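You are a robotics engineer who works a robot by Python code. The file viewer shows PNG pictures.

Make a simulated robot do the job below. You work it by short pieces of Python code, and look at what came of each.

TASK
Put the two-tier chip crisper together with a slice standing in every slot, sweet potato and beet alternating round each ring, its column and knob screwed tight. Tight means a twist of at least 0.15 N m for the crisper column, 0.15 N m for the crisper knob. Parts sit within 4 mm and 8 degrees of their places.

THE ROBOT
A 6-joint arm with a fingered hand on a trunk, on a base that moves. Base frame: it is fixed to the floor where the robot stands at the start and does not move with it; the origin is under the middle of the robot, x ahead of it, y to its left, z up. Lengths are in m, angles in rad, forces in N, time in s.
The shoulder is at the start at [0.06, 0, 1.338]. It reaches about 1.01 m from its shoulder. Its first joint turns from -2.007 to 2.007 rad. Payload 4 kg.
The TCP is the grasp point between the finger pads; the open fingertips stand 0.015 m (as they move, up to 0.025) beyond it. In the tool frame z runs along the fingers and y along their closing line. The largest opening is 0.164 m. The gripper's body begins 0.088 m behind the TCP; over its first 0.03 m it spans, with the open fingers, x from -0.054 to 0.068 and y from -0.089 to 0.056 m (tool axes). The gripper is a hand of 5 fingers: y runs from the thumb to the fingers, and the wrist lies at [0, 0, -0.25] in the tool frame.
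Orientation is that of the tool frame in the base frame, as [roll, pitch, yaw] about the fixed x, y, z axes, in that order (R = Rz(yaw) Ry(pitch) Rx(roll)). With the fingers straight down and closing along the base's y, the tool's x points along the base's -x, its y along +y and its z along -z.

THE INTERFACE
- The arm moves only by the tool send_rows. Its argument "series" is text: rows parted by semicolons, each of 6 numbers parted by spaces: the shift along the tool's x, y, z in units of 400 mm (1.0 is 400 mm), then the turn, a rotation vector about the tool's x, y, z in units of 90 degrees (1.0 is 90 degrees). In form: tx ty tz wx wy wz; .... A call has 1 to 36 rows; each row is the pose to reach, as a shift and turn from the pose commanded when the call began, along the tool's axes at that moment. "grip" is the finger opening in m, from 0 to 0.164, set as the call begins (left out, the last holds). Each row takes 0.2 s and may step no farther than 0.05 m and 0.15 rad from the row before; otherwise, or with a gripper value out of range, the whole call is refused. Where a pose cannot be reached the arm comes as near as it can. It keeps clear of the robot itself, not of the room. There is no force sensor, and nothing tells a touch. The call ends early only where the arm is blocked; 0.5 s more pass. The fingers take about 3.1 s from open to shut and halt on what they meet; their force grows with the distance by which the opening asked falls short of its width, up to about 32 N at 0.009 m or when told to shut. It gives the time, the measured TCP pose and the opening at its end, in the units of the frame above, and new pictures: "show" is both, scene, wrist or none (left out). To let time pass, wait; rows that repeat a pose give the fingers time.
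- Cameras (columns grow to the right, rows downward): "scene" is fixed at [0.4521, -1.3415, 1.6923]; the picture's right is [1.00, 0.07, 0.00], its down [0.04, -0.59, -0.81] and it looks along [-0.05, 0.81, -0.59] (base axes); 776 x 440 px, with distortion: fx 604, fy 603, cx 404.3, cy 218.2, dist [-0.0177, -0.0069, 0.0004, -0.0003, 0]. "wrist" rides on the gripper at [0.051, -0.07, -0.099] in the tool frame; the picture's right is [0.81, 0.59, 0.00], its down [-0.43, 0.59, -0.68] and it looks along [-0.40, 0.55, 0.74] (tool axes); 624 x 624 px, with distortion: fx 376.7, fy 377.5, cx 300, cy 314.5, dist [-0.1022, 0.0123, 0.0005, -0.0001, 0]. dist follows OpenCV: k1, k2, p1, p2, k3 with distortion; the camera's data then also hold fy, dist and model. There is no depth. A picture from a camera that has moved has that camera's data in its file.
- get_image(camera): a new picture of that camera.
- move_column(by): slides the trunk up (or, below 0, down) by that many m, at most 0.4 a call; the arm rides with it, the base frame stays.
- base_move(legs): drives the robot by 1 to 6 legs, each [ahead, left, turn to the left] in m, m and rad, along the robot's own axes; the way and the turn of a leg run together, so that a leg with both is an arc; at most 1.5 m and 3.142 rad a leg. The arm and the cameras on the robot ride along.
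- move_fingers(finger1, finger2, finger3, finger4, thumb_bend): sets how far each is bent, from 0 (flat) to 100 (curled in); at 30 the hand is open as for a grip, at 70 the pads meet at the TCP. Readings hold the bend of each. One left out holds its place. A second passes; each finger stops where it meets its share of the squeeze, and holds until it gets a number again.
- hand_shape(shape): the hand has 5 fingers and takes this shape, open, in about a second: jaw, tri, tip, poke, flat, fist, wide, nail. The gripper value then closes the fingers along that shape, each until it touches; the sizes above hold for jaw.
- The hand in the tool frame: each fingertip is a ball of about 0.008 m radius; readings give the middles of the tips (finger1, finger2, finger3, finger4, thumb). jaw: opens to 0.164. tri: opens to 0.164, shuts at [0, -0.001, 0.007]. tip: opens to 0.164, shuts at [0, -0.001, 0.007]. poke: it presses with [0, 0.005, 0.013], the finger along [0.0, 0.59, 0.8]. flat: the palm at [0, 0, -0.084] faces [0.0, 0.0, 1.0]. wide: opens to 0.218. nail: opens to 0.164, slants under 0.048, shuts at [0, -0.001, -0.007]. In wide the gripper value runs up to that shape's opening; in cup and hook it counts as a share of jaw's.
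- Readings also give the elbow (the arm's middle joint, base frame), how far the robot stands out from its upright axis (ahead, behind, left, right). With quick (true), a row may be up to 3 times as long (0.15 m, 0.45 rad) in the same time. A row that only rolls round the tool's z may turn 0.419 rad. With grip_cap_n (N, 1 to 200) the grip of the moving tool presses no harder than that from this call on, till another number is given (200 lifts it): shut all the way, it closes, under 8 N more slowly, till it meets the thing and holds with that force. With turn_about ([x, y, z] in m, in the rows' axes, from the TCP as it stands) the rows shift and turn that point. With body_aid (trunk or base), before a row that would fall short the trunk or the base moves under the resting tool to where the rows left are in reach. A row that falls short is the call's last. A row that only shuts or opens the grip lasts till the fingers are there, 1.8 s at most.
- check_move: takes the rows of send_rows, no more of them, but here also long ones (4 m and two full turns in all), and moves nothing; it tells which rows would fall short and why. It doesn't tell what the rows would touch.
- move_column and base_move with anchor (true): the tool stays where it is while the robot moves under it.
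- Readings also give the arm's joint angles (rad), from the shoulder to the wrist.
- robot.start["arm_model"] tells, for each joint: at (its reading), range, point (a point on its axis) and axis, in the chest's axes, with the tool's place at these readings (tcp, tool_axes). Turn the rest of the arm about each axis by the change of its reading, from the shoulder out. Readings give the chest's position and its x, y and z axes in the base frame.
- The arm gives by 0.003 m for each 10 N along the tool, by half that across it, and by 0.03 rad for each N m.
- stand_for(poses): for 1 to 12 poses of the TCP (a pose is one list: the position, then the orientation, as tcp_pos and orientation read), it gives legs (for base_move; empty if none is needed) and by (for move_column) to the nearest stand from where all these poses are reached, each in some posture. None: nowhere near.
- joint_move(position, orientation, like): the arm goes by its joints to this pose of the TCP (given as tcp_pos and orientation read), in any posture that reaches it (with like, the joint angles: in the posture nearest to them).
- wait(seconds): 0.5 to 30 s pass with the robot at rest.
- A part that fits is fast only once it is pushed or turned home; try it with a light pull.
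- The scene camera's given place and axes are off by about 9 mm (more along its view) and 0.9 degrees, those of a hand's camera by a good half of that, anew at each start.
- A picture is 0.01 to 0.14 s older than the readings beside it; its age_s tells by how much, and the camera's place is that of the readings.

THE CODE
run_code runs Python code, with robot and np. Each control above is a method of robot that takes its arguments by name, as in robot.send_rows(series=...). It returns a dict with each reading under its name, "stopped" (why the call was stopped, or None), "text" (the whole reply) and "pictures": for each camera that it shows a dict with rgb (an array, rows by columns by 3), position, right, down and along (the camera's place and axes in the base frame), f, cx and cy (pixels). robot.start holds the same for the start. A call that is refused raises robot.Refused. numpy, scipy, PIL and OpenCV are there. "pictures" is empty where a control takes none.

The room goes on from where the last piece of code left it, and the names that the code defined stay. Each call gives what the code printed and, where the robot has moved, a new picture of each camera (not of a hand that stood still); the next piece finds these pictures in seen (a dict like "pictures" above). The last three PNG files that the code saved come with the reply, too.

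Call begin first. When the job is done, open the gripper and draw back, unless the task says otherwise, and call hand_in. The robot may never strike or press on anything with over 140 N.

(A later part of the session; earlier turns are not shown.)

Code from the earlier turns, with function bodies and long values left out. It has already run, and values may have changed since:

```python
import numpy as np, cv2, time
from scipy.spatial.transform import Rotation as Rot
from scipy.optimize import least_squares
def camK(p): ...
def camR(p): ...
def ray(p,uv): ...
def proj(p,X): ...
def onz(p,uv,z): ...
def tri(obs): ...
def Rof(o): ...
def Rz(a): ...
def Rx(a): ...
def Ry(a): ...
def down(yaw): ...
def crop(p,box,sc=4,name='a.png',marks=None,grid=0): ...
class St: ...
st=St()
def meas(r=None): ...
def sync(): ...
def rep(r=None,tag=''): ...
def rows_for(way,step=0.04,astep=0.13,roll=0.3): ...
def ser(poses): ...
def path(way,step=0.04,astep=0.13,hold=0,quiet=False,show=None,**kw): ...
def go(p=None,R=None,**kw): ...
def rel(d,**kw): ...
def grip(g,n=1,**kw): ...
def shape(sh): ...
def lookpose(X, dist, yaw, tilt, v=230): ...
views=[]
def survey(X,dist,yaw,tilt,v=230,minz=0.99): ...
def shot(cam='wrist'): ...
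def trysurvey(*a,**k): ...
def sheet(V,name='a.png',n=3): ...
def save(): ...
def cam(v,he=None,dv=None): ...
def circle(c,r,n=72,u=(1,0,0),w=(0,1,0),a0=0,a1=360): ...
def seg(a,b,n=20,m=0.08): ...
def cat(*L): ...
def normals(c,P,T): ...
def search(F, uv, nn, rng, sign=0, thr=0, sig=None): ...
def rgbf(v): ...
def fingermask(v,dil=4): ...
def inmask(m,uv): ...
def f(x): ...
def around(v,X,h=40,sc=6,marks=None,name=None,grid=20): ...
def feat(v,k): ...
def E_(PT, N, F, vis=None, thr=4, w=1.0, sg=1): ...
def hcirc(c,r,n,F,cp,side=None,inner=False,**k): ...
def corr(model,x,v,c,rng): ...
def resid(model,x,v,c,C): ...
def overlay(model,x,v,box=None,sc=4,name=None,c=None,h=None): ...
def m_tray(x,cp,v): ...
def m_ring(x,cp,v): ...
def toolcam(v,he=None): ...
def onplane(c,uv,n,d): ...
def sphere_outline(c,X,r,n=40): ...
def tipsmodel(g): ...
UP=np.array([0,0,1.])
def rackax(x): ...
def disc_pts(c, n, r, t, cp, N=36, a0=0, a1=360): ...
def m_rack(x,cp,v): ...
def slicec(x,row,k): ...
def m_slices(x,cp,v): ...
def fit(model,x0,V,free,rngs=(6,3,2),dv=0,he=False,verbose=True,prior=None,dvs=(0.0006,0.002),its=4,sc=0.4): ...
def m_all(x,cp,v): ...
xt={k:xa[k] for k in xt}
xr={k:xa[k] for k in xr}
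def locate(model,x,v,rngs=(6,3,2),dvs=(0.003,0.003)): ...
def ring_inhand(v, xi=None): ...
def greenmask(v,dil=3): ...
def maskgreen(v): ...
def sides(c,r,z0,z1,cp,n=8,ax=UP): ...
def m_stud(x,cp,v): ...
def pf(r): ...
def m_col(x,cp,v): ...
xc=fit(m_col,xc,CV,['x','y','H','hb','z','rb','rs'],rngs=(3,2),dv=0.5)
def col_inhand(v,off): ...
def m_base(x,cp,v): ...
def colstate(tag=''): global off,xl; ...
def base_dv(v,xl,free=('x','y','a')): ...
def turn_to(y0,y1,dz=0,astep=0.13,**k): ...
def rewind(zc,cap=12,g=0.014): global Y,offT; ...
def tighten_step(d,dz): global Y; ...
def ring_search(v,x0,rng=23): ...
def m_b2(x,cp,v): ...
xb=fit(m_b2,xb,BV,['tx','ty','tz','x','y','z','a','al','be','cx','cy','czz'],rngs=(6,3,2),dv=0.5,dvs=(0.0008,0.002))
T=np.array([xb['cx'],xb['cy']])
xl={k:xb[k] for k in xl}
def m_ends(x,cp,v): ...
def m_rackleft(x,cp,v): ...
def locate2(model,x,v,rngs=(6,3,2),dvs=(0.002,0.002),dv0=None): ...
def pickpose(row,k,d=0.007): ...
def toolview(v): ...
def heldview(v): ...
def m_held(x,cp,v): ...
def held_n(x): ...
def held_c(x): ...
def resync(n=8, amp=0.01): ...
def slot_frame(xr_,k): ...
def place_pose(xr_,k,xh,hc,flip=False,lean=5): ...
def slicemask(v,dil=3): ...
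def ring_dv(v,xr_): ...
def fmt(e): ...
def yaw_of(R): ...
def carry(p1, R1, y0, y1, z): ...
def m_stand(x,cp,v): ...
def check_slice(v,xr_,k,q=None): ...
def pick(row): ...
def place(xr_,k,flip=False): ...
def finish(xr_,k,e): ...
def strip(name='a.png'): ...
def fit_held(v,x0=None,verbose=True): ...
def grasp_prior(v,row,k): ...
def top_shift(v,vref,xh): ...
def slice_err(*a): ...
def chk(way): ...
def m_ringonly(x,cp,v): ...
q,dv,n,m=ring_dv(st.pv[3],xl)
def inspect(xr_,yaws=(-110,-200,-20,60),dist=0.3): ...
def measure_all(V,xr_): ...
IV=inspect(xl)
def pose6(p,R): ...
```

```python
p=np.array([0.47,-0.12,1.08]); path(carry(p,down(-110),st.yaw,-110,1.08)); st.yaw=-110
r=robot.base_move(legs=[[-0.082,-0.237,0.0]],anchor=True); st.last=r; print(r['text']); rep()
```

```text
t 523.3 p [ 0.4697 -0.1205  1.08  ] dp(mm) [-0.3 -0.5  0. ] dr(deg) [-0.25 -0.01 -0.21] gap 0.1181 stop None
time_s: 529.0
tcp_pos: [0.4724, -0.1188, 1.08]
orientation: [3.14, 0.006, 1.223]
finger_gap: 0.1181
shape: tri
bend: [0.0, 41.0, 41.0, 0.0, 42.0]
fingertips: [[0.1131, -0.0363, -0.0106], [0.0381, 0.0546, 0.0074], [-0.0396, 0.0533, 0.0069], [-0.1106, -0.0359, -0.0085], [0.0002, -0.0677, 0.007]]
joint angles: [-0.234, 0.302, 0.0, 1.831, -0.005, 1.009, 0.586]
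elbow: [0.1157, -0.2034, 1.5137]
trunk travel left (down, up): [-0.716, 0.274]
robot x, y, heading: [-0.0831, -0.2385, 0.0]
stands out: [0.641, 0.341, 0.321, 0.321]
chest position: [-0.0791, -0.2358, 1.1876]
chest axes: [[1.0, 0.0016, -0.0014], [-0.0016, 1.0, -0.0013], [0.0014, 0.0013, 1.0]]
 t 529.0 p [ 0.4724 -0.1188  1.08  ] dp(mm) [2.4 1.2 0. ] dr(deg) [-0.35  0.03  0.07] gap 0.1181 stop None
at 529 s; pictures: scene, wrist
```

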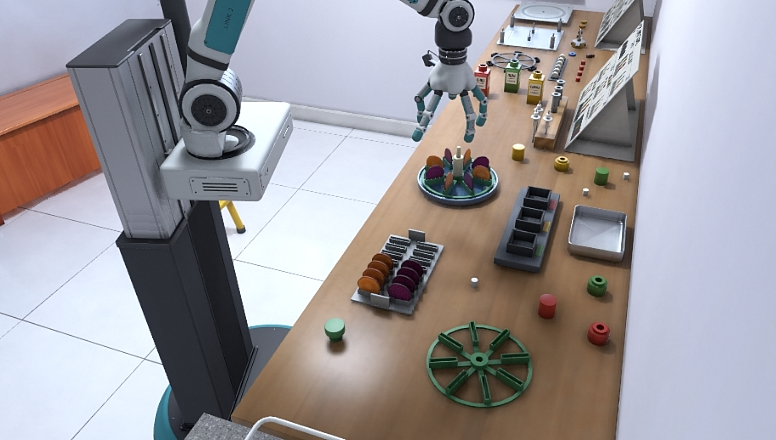

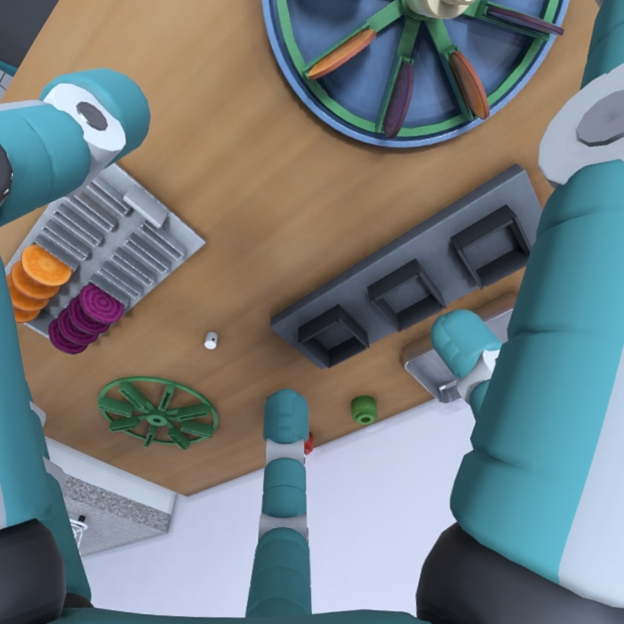

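```python
V=inspect(xl,yaws=(-110,-30,-150,-200))
D=[]
for v in V:
    q,dv,n,m=ring_dv(v,xl); D.append(dv); print(np.round(dv[:3]*1000,1),np.round(np.degrees(dv[3:]),2),n,'read',np.round((v['tp']-v['cp'])*1000,1),np.round(Rot.from_matrix(v['tR']@v['cR'].T).as_rotvec(degrees=True),2))
def look(X,dist,yaw,v=200,tilt=0,z=None):
    p,R,_=lookpose(np.array(X,float),dist,yaw,tilt,v=v); way=carry(p,R,st.yaw,yaw,z or max(p[2],st.p[2]))+[(p,R)]
    t=chk(way); assert 'every row' in t,t
    path(way,hold=1,quiet=True); st.yaw=yaw; q=shot()
    print('read',np.round((q['tp']-q['cp'])*1000,1),np.round(Rot.from_matrix(q['tR']@q['cR'].T).as_rotvec(degrees=True),2))
    return q
AVs=[look((0.533,-0.603,0.85),0.3,y,v=180) for y in (-200,-120,-40)]
NV=[look((0.263,-0.558,0.86),0.26,y,v=230) for y in (-40,-130,-220)]
sheet(AVs+NV)
```

```text
[-1.8  0.   0.6] [-0.19 -0.01  0.1 ] 130 read [-1.5  0.6  0.7] [-0.39 -0.08  0.07]
[-0.3 -0.7 -1.3] [-0.14  0.08  0.17] 147 read [ 0.1 -0.3 -1.4] [-0.26 -0.05  0.06]
[-0.2  0.2 -2. ] [0.03 0.12 0.26] 136 read [ 0.1  1.1 -2.2] [-0.08 -0.05  0.14]
[ 1.4  0.2 -1.2] [-0.23  0.05 -0.06] 128 read [ 2.3  0.4 -1.1] [-0.25 -0.09 -0.17]
read [ 0.4 -2.   3.4] [-0.38 -0.11 -0.11]
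read [ 2.5 -0.1  2.3] [-0.1  -0.05  0.1 ]
read [2.2 0.8 2.1] [-0.34 -0.09  0.14]
read [ 2.  -2.2  0.6] [-0.34 -0.09 -0.14]
read [ 3.  -0.9  2.1] [-0.29 -0.17  0.31]
read [ 2.1 -0.   0.1] [-0.08  0.14  0.01]
at 561 s; pictures: scene, wrist, a.png
```

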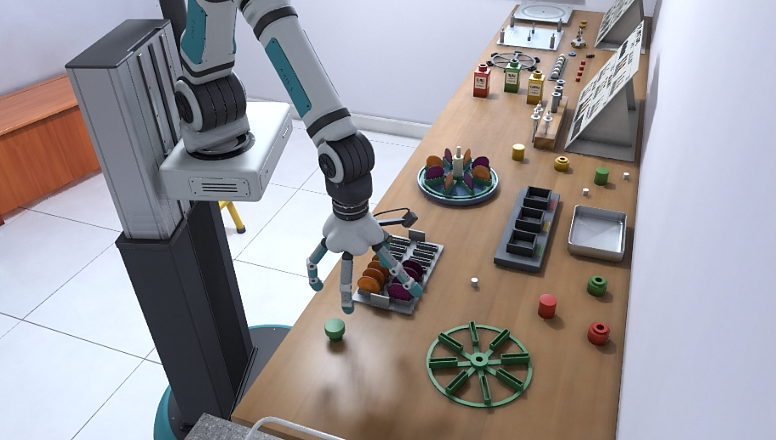

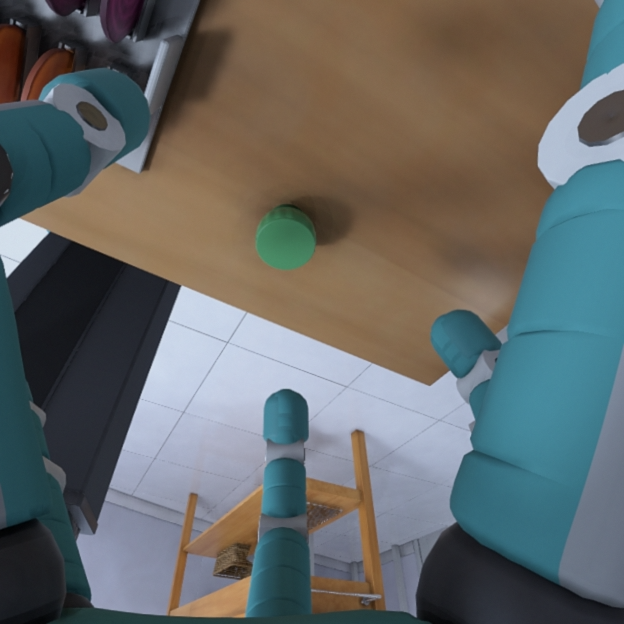

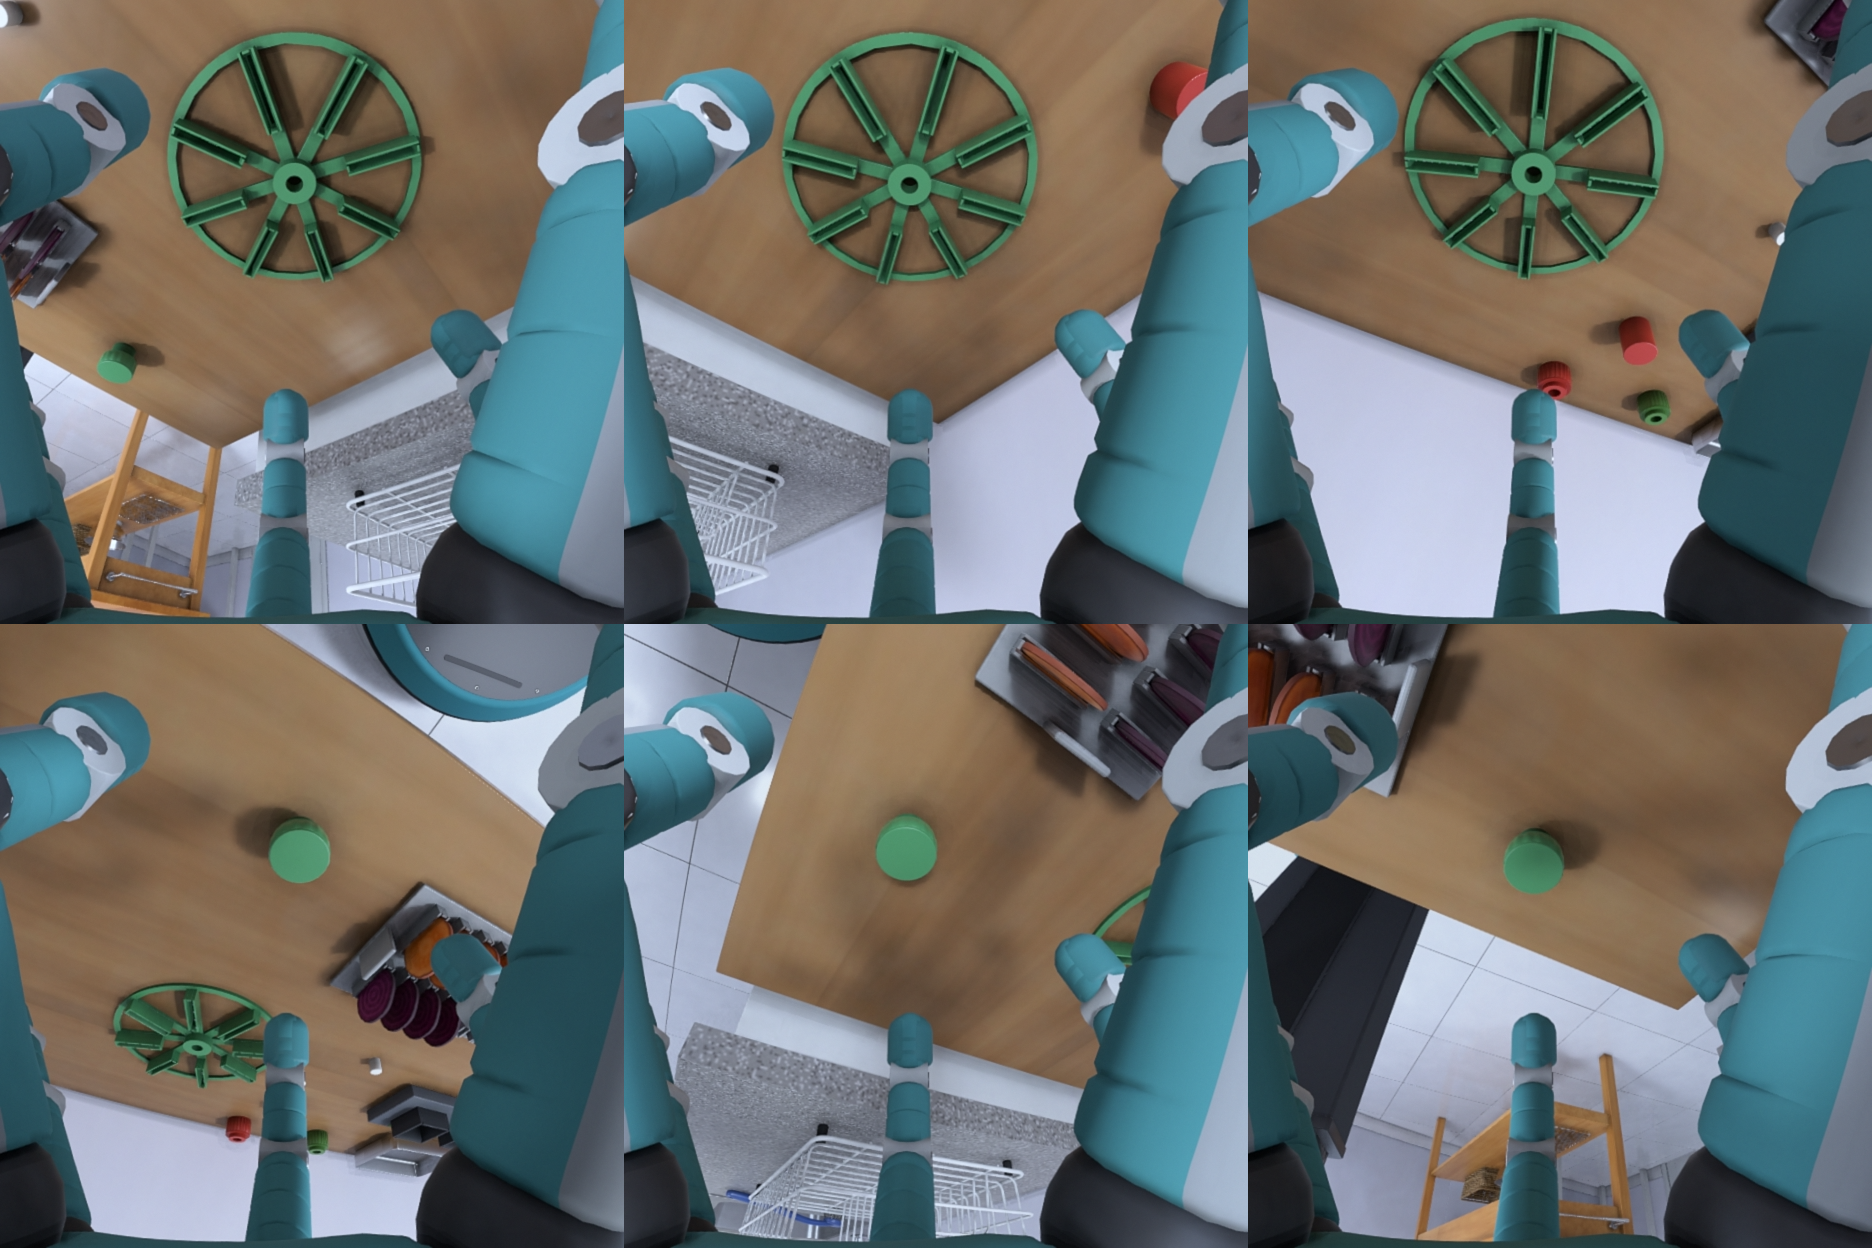

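```python
VV=V+AVs+NV
def f(x):
    R=Rot.from_rotvec(x[:3]).as_matrix(); out=[]
    for v in VV:
        out+=list((R@v['cp']+x[3:6]-v['tp']+[0.0004,0.0003,0])/0.001)+list(Rot.from_matrix(R@v['cR']@v['tR'].T).as_rotvec()/0.003)
    return np.array(out)
o=least_squares(f,np.zeros(6)); print(np.degrees(o.x[:3]),o.x[3:],f(o.x).reshape(-1,6).std(0))
G=(Rot.from_rotvec(o.x[:3]).as_matrix(),o.x[3:6])
for v in VV: v['cp']=G[0]@v['cp']+G[1]; v['cR']=G[0]@v['cR']; v['dv']=np.zeros(6)
st.p=G[0]@st.p+G[1]; st.R=G[0]@st.R
q=onz(cam(AVs[0]),(294,183),0.8526); xA=dict(xr); xA.update(x=q[0],y=q[1],a=0.,z=0.84); xA=ring_search(AVs[0],xA)
xA=fit(m_ring,xA,AVs,['x','y','a'],rngs=(5,3))
xA=fit(m_ring,xA,AVs,['x','y','z','a'],rngs=(3,2),dv=0.5,dvs=(0.0008,0.002)); print(st.fit['D']*1000)
x_=fit(m_ring,xA,AVs,['x','y','z','a','ri','hh','rh','hs'],rngs=(3,2),dv=0.5,dvs=(0.0008,0.002))
N0=np.array([0.263,-0.558,0.86])
sheet([around(v,N0,45,6) for v in NV+[AVs[0],views[2],views[3]]],'a.png')
```

```text
[-0.2694 -0.0856  0.0992] [ 0.0019 -0.0061 -0.0015] [1.1012 0.9469 1.0073 0.6866 0.4416 0.817 ]
{'x': 0.53232, 'y': -0.60884, 'a': 7.38717}
 n,mad [(189, 1.64), (196, 0.64), (221, 0.86)]
{'x': 0.53207, 'y': -0.60877, 'z': 0.83968, 'a': 7.28819}
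 n,mad [(184, 0.11), (195, 0.09), (224, 0.07)]
[[-0.4977 -0.9934  0.9217 -0.5046  1.7031 -1.008 ]
 [ 0.1891  0.2676 -0.5701  2.0515  0.2785  0.5937]
 [ 0.3086  0.7258 -0.3516  0.1485 -0.7397  0.6992]]
{'x': 0.53207, 'y': -0.60875, 'z': 0.83967, 'a': 7.28799, 'ri': 0.00629, 'hh': 0.01274, 'rh': 0.01608, 'hs': 0.01648}
 n,mad [(184, 0.07), (195, 0.08), (224, 0.07)]
at 561 s; pictures: a.png
```

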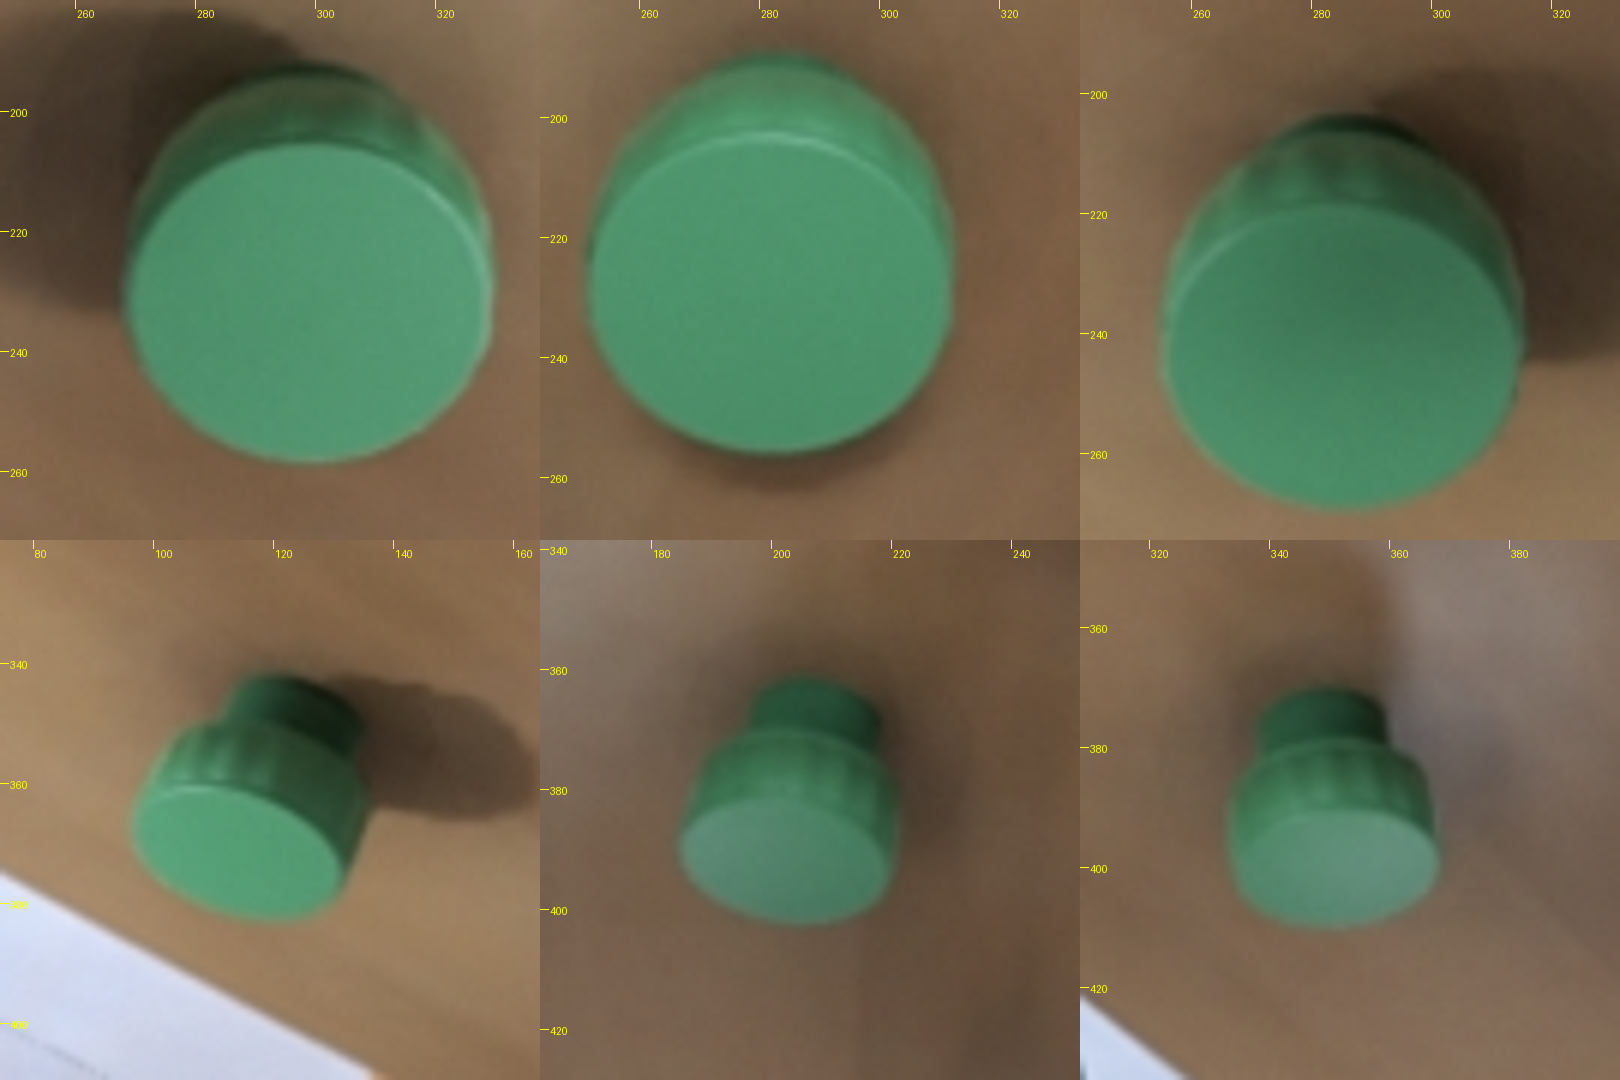

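```python
hub=np.array([xA['x'],xA['y']]); Y=xA['a']+112.5-180
path(carry(np.r_[hub,0.99],down(Y),st.yaw,Y,0.99),grip=0.038); st.yaw=Y
go(np.r_[hub,0.92],hold=1); v=shot(); print(locate2(m_ring,xA,v))
go(np.r_[hub,0.873],step=0.02,hold=2); v=shot(); print(locate2(m_ring,xA,v)); pf(st.last)
```

```text
t 566.8 p [ 0.5341 -0.6083  0.9893] dp(mm) [ 2.   0.5 -0.7] dr(deg) [ 0.18  0.14 -0.1 ] gap 0.0382 stop None
 t 567.8 p [ 0.5316 -0.6079  0.9201] dp(mm) [-0.5  0.9  0.1] dr(deg) [ 0.18  0.14 -0.1 ] gap 0.0382 stop None
(array([-0.0011,  0.0015,  0.0002,  0.0027,  0.0042, -0.0036]), 143, 0.12438049308290479)
 t 568.9 p [ 0.5336 -0.6084  0.8722] dp(mm) [ 1.5  0.4 -0.8] dr(deg) [ 0.18  0.14 -0.1 ] gap 0.0382 stop None
(array([-0.0002,  0.0007, -0.0008,  0.0033,  0.0034, -0.003 ]), 130, 0.20540909363775578)
568.9 [0.0, 61.0, 61.0, 0.0, 60.0] 0.0382 [[113, -36, -11], [16, 22, 7], [-15, 22, 6], [-113, -36, -10], [1, -27, 6]]
at 569 s; pictures: scene, wrist
```

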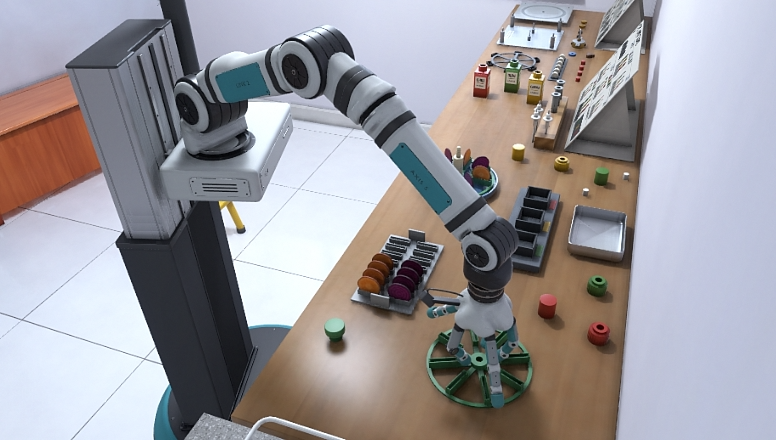

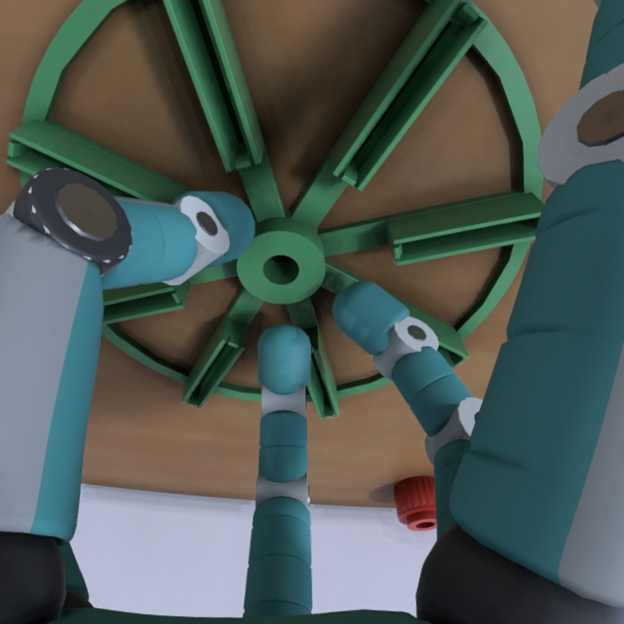

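```python
go(np.r_[hub-v['dv'][:2]*0.6,0.8575],step=0.006,hold=1)
v=shot(); print(locate2(m_ring,xA,v))
pf(grip(0.02,n=3,grip_cap_n=12)); st.last=robot.move_fingers(finger1=0,finger4=0); pf(st.last)
rel((0,0,0.012),step=0.004); pf(rel((0,0,0.02),step=0.01,hold=1))
v=shot(); xi=dict(xA); xi.update(x=st.p[0],y=st.p[1],z=st.p[2]-0.018)
xi,q=ring_inhand(v,xi); off=np.array([xi['x'],xi['y'],xi['z']])-st.p; print(off)
```

```text
t 569.9 p [ 0.5337 -0.6088  0.8595] dp(mm) [1.5 0.4 2. ] dr(deg) [ 0.22 -0.04 -0.21] gap 0.0389 stop None
(array([-0.001 , -0.001 ,  0.0016,  0.0032,  0.001 ,  0.002 ]), 116, 0.2263361164542873)
 t 571.2 p [ 0.5334 -0.6091  0.8587] dp(mm) [1.2 0.1 1.2] dr(deg) [ 0.15  0.19 -0.27] gap 0.0301 stop None
571.2 [12.0, 64.0, 64.0, 12.0, 63.0] 0.0301 [[106, -34, -5], [12, 18, 6], [-13, 17, 6], [-106, -35, -4], [0, -22, 6]]
572.2 [11.0, 64.0, 64.0, 10.0, 63.0] 0.0939 [[107, -35, -7], [13, 17, 7], [-12, 18, 6], [-108, -35, -6], [0, -23, 7]]
 t 573.3 p [ 0.5321 -0.6094  0.87  ] dp(mm) [-0.1 -0.2  0.5] dr(deg) [ 0.25  0.25 -0.15] gap 0.0988 stop None
 t 574.2 p [ 0.5329 -0.6096  0.8889] dp(mm) [ 0.7 -0.4 -0.6] dr(deg) [ 0.25  0.25 -0.15] gap 0.0997 stop None
574.2 [0.0, 63.0, 63.0, 8.0, 63.0] 0.0997 [[112, -36, -11], [13, 18, 6], [-12, 18, 6], [-111, -35, -10], [1, -22, 7]]
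{'x': 0.53325, 'y': -0.60839, 'z': 0.87022, 'a': 7.95826, 'al': -0.47168, 'be': 0.48002}
 n,mad [(111, 0.22)]
[ 0.0011  0.0008 -0.0193]
at 574 s; pictures: scene, wrist
```

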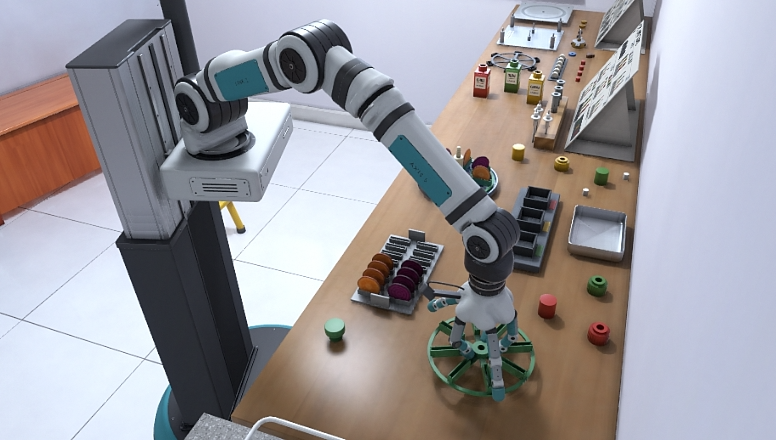

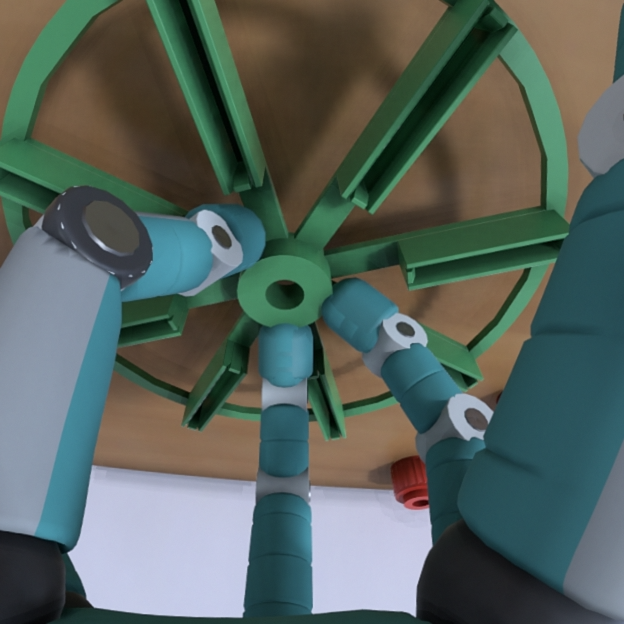

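```python
for i in range(2):
    rel((0,0,0.01),quiet=True); pf(rel((0,0,-0.01),hold=8,quiet=True))
    v=shot(); xi,q=ring_inhand(v,xi); print(np.array([xi['x'],xi['y'],xi['z']])-st.p)
```

```text
576.7 [0.0, 63.0, 63.0, 8.0, 63.0] 0.0997 [[112, -36, -11], [13, 18, 6], [-12, 18, 6], [-111, -35, -10], [1, -22, 7]]
{'x': 0.53326, 'y': -0.60837, 'z': 0.8702, 'a': 7.98286, 'al': -0.45412, 'be': 0.47729}
 n,mad [(110, 0.21)]
[ 0.0011  0.0008 -0.0193]
579.2 [0.0, 63.0, 63.0, 8.0, 63.0] 0.0997 [[112, -36, -11], [13, 18, 6], [-12, 18, 6], [-111, -35, -10], [1, -22, 7]]
{'x': 0.53327, 'y': -0.60836, 'z': 0.87021, 'a': 7.99586, 'al': -0.44039, 'be': 0.47075}
 n,mad [(112, 0.22)]
[ 0.0011  0.0008 -0.0193]
at 579 s; pictures: scene, wrist
```

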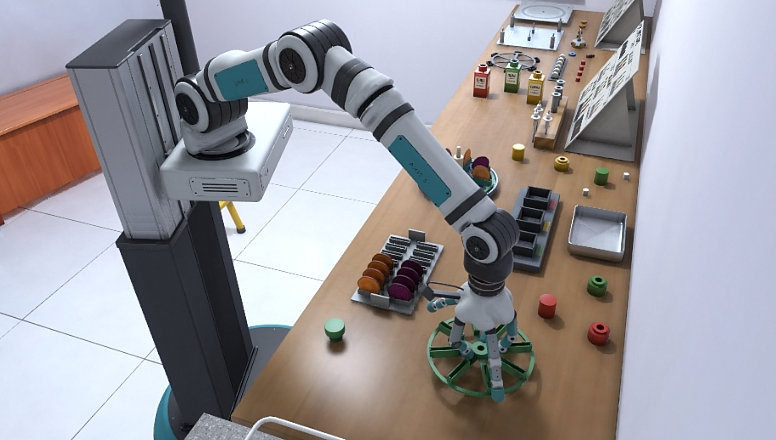

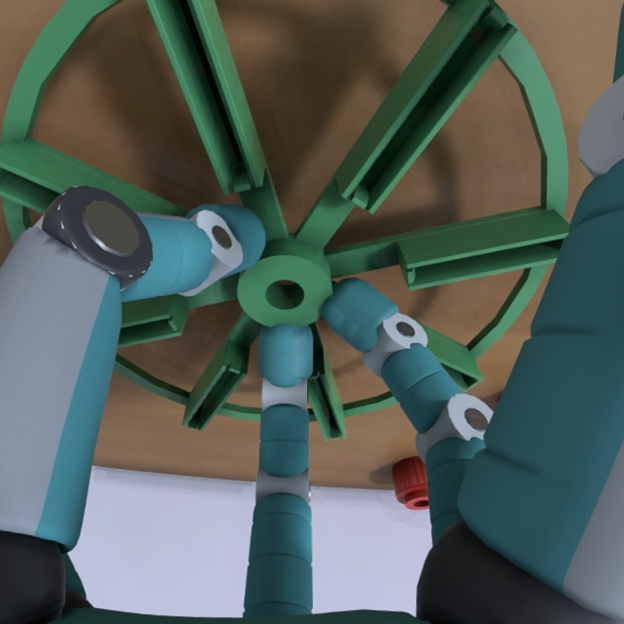

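```python
def ring_mask(x,c,dil=5):
    m=np.zeros((624,624),np.uint8); C=np.array([x['x'],x['y'],x['z']]); Rr=Rot.from_rotvec([x.get('al',0),x.get('be',0),0],degrees=True).as_matrix()
    def hull(P):
        P=np.array(P)@Rr.T+C
        d=P-c['position']
        if ((d@c['along'])/np.linalg.norm(d,axis=1)).min()<0.55: return
        cv2.fillConvexPoly(m,cv2.convexHull(proj(c,P).astype(np.int32)),1)
    for k in range(8):
        a=np.radians(x['a']+45*k);u=np.array([np.cos(a),np.sin(a),0]);w=np.cross(UP,u)
        hull([u*r+w*s_*.0055+UP*h for r in (.04,.092) for s_ in(1,-1) for h in(0,.0165)]); hull([u*r+w*s_*.005+UP*h for r in (0,.04) for s_ in(1,-1) for h in(0,.003)])
    for a in np.radians(np.arange(0,360,6)):
        hull([[r*np.cos(b),r*np.sin(b),h] for r in(.087,.096) for b in(a,a+.11) for h in(0,.003)])
    hull(np.vstack([circle((0,0,h),.016,16)[0] for h in(0,.0126)]))
    return cv2.dilate(m,np.ones((2*dil+1,2*dil+1)))>0
offT=st.R.T@off; Y=-44.8; R=down(Y); off=R@offT; xi['a']+=15.4
way=carry(np.r_[T-off[:2],1.0],R,st.yaw,Y,1.0); print(chk(way))
path(way,step=0.025); st.yaw=Y
go(np.r_[T-off[:2],0.978],step=0.012,hold=1)
xcol=dict(xc); xcol.update(x=T[0],y=T[1],z=xb['czz'])
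def upstate():
    global xi,off
    v=shot(); xi.update(zip('xyz',st.p+off)); xi,q=ring_inhand(v,xi); off=np.array([xi['x'],xi['y'],xi['z']])-st.p
    w=dict(v); w['_F']=dict(v.get('_F',{})); w['_F']['mask']=fingermask(v)|slicemask(v)|ring_mask(xi,cam(q))
    dv,n,m=locate2(m_ringonly,xl,w,rngs=(6,3,2),dvs=(0.002,0.002))
    P=st.p+dv[:3]+off; print('hole-T mm',np.round((P[:2]-T)*1000,1),'z %.4f'%P[2],'off',np.round(off*1000,1),'dv',np.round(dv*1000,1),n,round(m,2),'read',np.round((v['tp']-v['cp'])*1000,1))
    st.w=w; return P
P=upstate()
overlay(lambda x,cp,v:m_ringonly(x,cp,v)+m_col(xcol,cp,v),xl,st.w,box=(60,0,520,400),sc=3.2,name='a.png')
```

```text
every row is in reach
fingertips at the last pose, as now bent (base frame): [[0.39, 0.051, 1.011], [0.498, 0.019, 0.994], [0.516, 0.002, 0.994], [0.548, -0.107, 1.01], [0.479, -0.018, 0.993]]
 t 586.2 p [ 0.4938 -0.0019  1.0002] dp(mm) [0.1 1.3 0.2] dr(deg) [0.27 0.22 0.25] gap 0.0997 stop None
 t 587.3 p [ 0.4945 -0.0016  0.9772] dp(mm) [ 0.8  1.6 -0.8] dr(deg) [0.27 0.22 0.25] gap 0.0997 stop None
{'x': 0.49474, 'y': -0.00206, 'z': 0.95866, 'a': 23.30055, 'al': -0.38201, 'be': 0.31141}
 n,mad [(118, 0.18)]
hole-T mm [-0.7  1.3] z 0.9576 off [  1.    1.2 -19.3] dv [-0.9  1.1 -1.   3.   2.5 -0.1] 44 0.17 read [ 0.8  1.6 -0.8]
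at 587 s; pictures: scene, wrist, a.png
```

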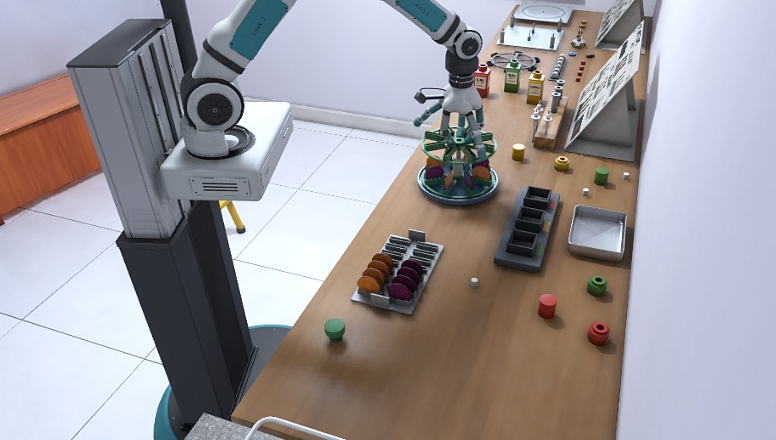

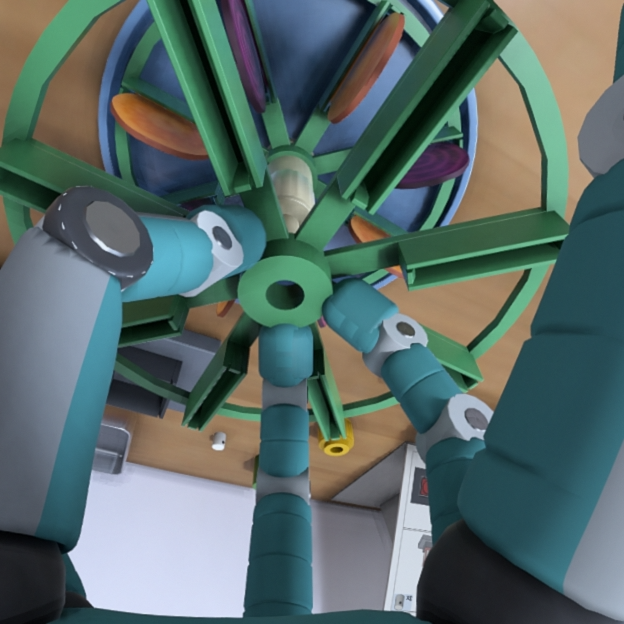

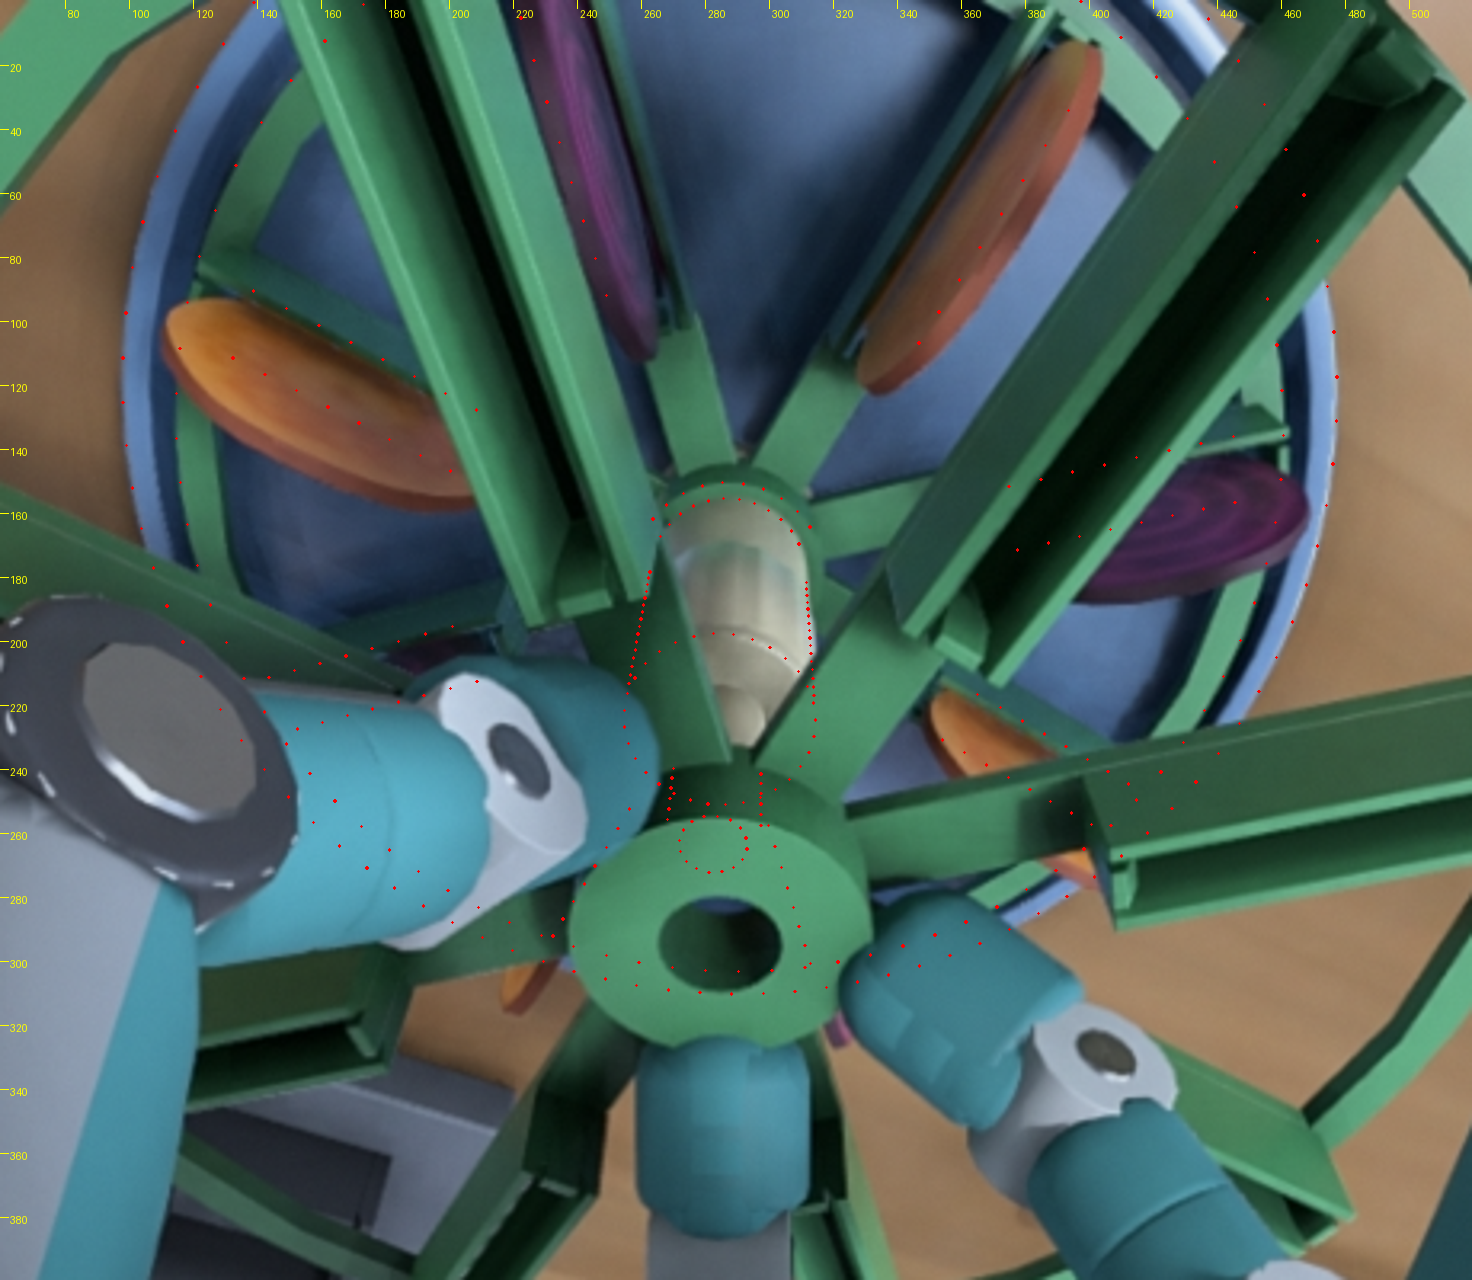

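```python
go(st.p+[0.0004,-0.0007,-0.014],step=0.003,hold=1); P=upstate()
crop(st.w,(200,170,380,350),5,'a.png')
```

```text
t 588.8 p [ 0.495  -0.0038  0.9626] dp(mm) [ 0.9  0.1 -1.4] dr(deg) [0.27 0.22 0.25] gap 0.0997 stop None
{'x': 0.49514, 'y': -0.00276, 'z': 0.94465, 'a': 23.31178, 'al': -0.38091, 'be': 0.31874}
 n,mad [(115, 0.21)]
hole-T mm [-0.   0.1] z 0.9444 off [  1.    1.2 -19.4] dv [-0.6  0.6 -0.2  2.6  1.7  1.4] 37 0.17 read [ 0.9  0.1 -1.4]
at 589 s; pictures: scene, wrist, a.png
```

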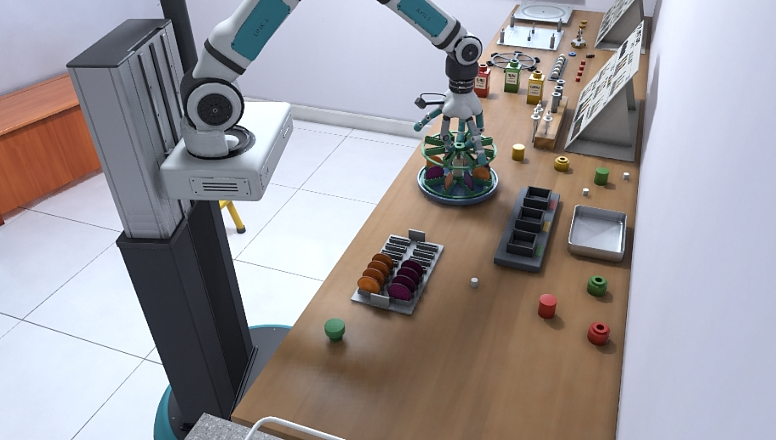

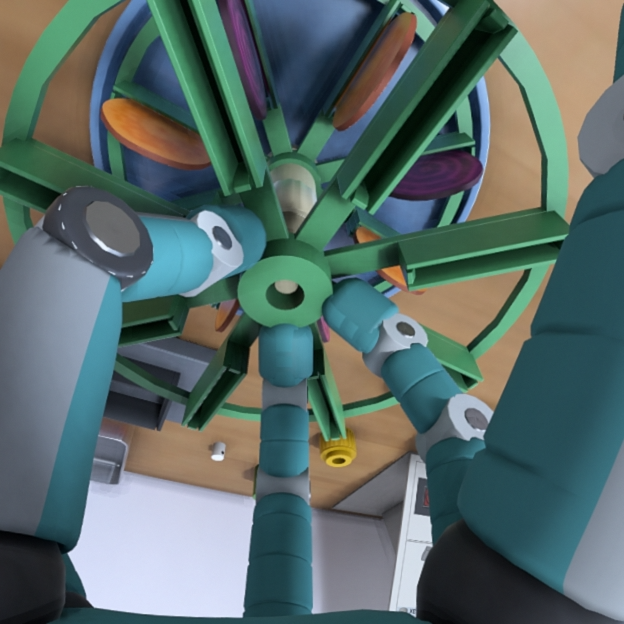

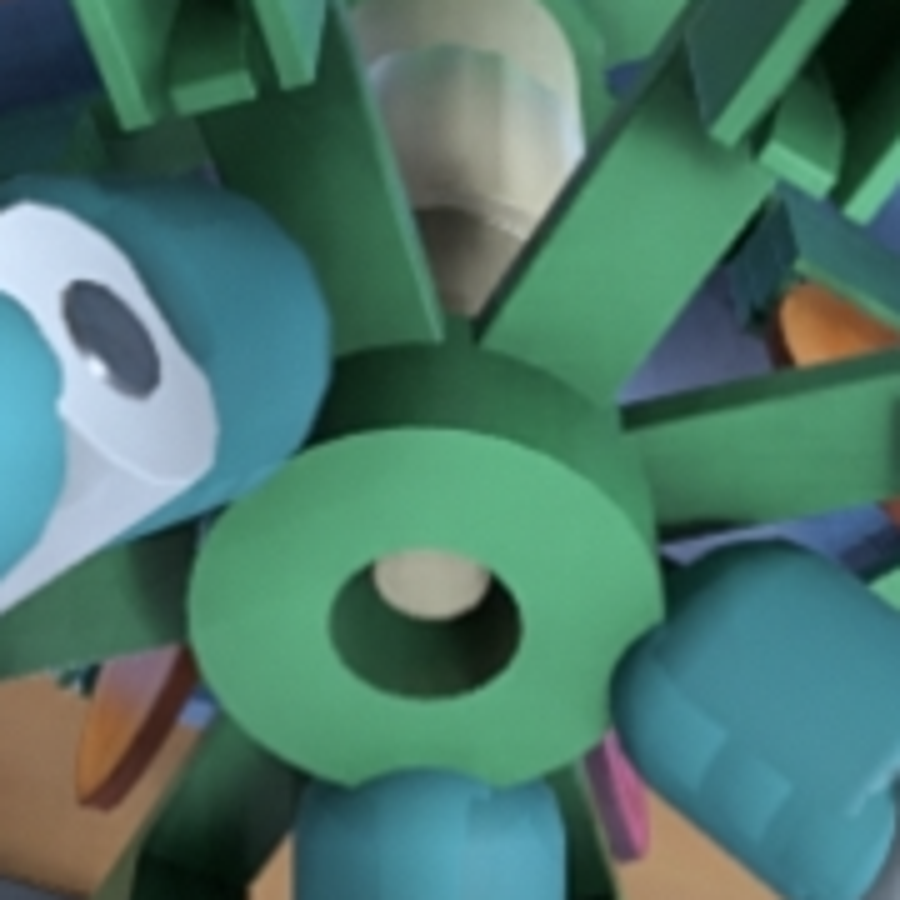

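```python
go(np.r_[st.p[:2]+[0,0.0003],0.9417],step=0.004,hold=1); P=upstate()
pf(grip(0.038,n=3)); rel((0,0,0.03),step=0.008); rel((0,0,0.05),hold=1)
v=shot(); xu=dict(xi); xu.update(x=T[0],y=T[1],z=0.922); xu,q=ring_inhand(v,xu)
def m_knob(x,cp,v):
    c=np.array([x['x'],x['y'],x['z']]); ax=Rot.from_rotvec([x.get('al',0),x.get('be',0),0],degrees=True).apply(UP)
    u=np.cross([0,1,0],ax);u/=np.linalg.norm(u);w=np.cross(ax,u)
    def ring_(h,r,n,side,F='rgb',sg=0,lim=0.1):
        P,T_=circle(c+ax*h,r,n,u,w); N=(P-c-ax*h)/r; d=((cp-P)*N).sum(1)/np.linalg.norm(cp-P,axis=1)
        return E_((P,T_),N,F,None if side is None else d<0 if side=='far' else d>lim,thr=5,sg=sg)
    L=[ring_(x['H'],x['rk'],48,'far','green',1),ring_(x['H'],x['rk'],48,'near'),ring_(x['h1'],x['rk'],48,'near'),ring_(0,x['rn'],32,'near',lim=0.42)]
    for PT,N in sides(c,x['rk'],x['h1']+0.001,x['H']-0.001,cp,6,ax): L.append(E_(PT,N,'green',thr=5))
    return L
xn=dict(x=0.2635,y=-0.560,z=0.84,H=0.033,h1=0.018,rk=0.019,rn=0.012)
X_,_=tri([(cam(NV[0]),(299,232)),(cam(NV[1]),(282,229)),(cam(NV[2]),(285,244))]); print(X_); xn.update(x=X_[0],y=X_[1],H=X_[2]-0.84)
KVs=NV+[AVs[0],views[2],views[3]]
xn=fit(m_knob,xn,KVs,['x','y','H','h1','rk','rn'],rngs=(4,3,2),dv=0.5,dvs=(0.0008,0.002))
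sheet([overlay(m_knob,xn,v,h=45,sc=6,c=cam(v,None,d)) for v,d in zip(KVs,st.fit['D'])],'a.png')
```

```text
t 590.6 p [ 0.495  -0.0034  0.9428] dp(mm) [0.9 0.2 1.1] dr(deg) [-0.11  0.02  0.19] gap 0.0997 stop None
{'x': 0.49494, 'y': -0.00249, 'z': 0.92248, 'a': 23.54514, 'al': -0.0771, 'be': 0.07974}
 n,mad [(107, 0.24)]
hole-T mm [0.8 0.3] z 0.9236 off [  0.8   1.2 -19.2] dv [ 0.4  0.6  1.1 -0.9  0.5  4. ] 32 0.12 read [0.9 0.2 1.1]
 t 592.4 p [ 0.4951 -0.0039  0.9424] dp(mm) [ 1.  -0.3  0.7] dr(deg) [-0.06 -0.02  0.19] gap 0.0387 stop None
592.4 [8.0, 61.0, 60.0, 10.0, 61.0] 0.0387 [[111, -36, -10], [16, 22, 6], [-16, 22, 6], [-109, -35, -9], [0, -27, 7]]
 t 593.6 p [ 0.4934 -0.0037  0.9698] dp(mm) [-0.7 -0.1 -1.9] dr(deg) [-0.19  0.1   0.19] gap 0.0373 stop None
 t 594.7 p [ 0.4966 -0.0019  1.0221] dp(mm) [2.5 1.7 0.4] dr(deg) [-0.11  0.19  0.19] gap 0.0373 stop None
{'x': 0.49463, 'y': -0.0031, 'z': 0.92305, 'a': 22.04787, 'al': 0.17283, 'be': -0.04468}
 n,mad [(129, 0.11)]
[ 0.2589 -0.556   0.8711]
{'x': 0.25944, 'y': -0.556, 'H': 0.03232, 'h1': 0.01659, 'rk': 0.01875, 'rn': 0.01298}
 n,mad [(73, 0.21), (76, 0.18), (76, 0.21), (85, 0.15), (89, 0.1), (89, 0.15)]
at 595 s; pictures: scene, wrist, a.png
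```

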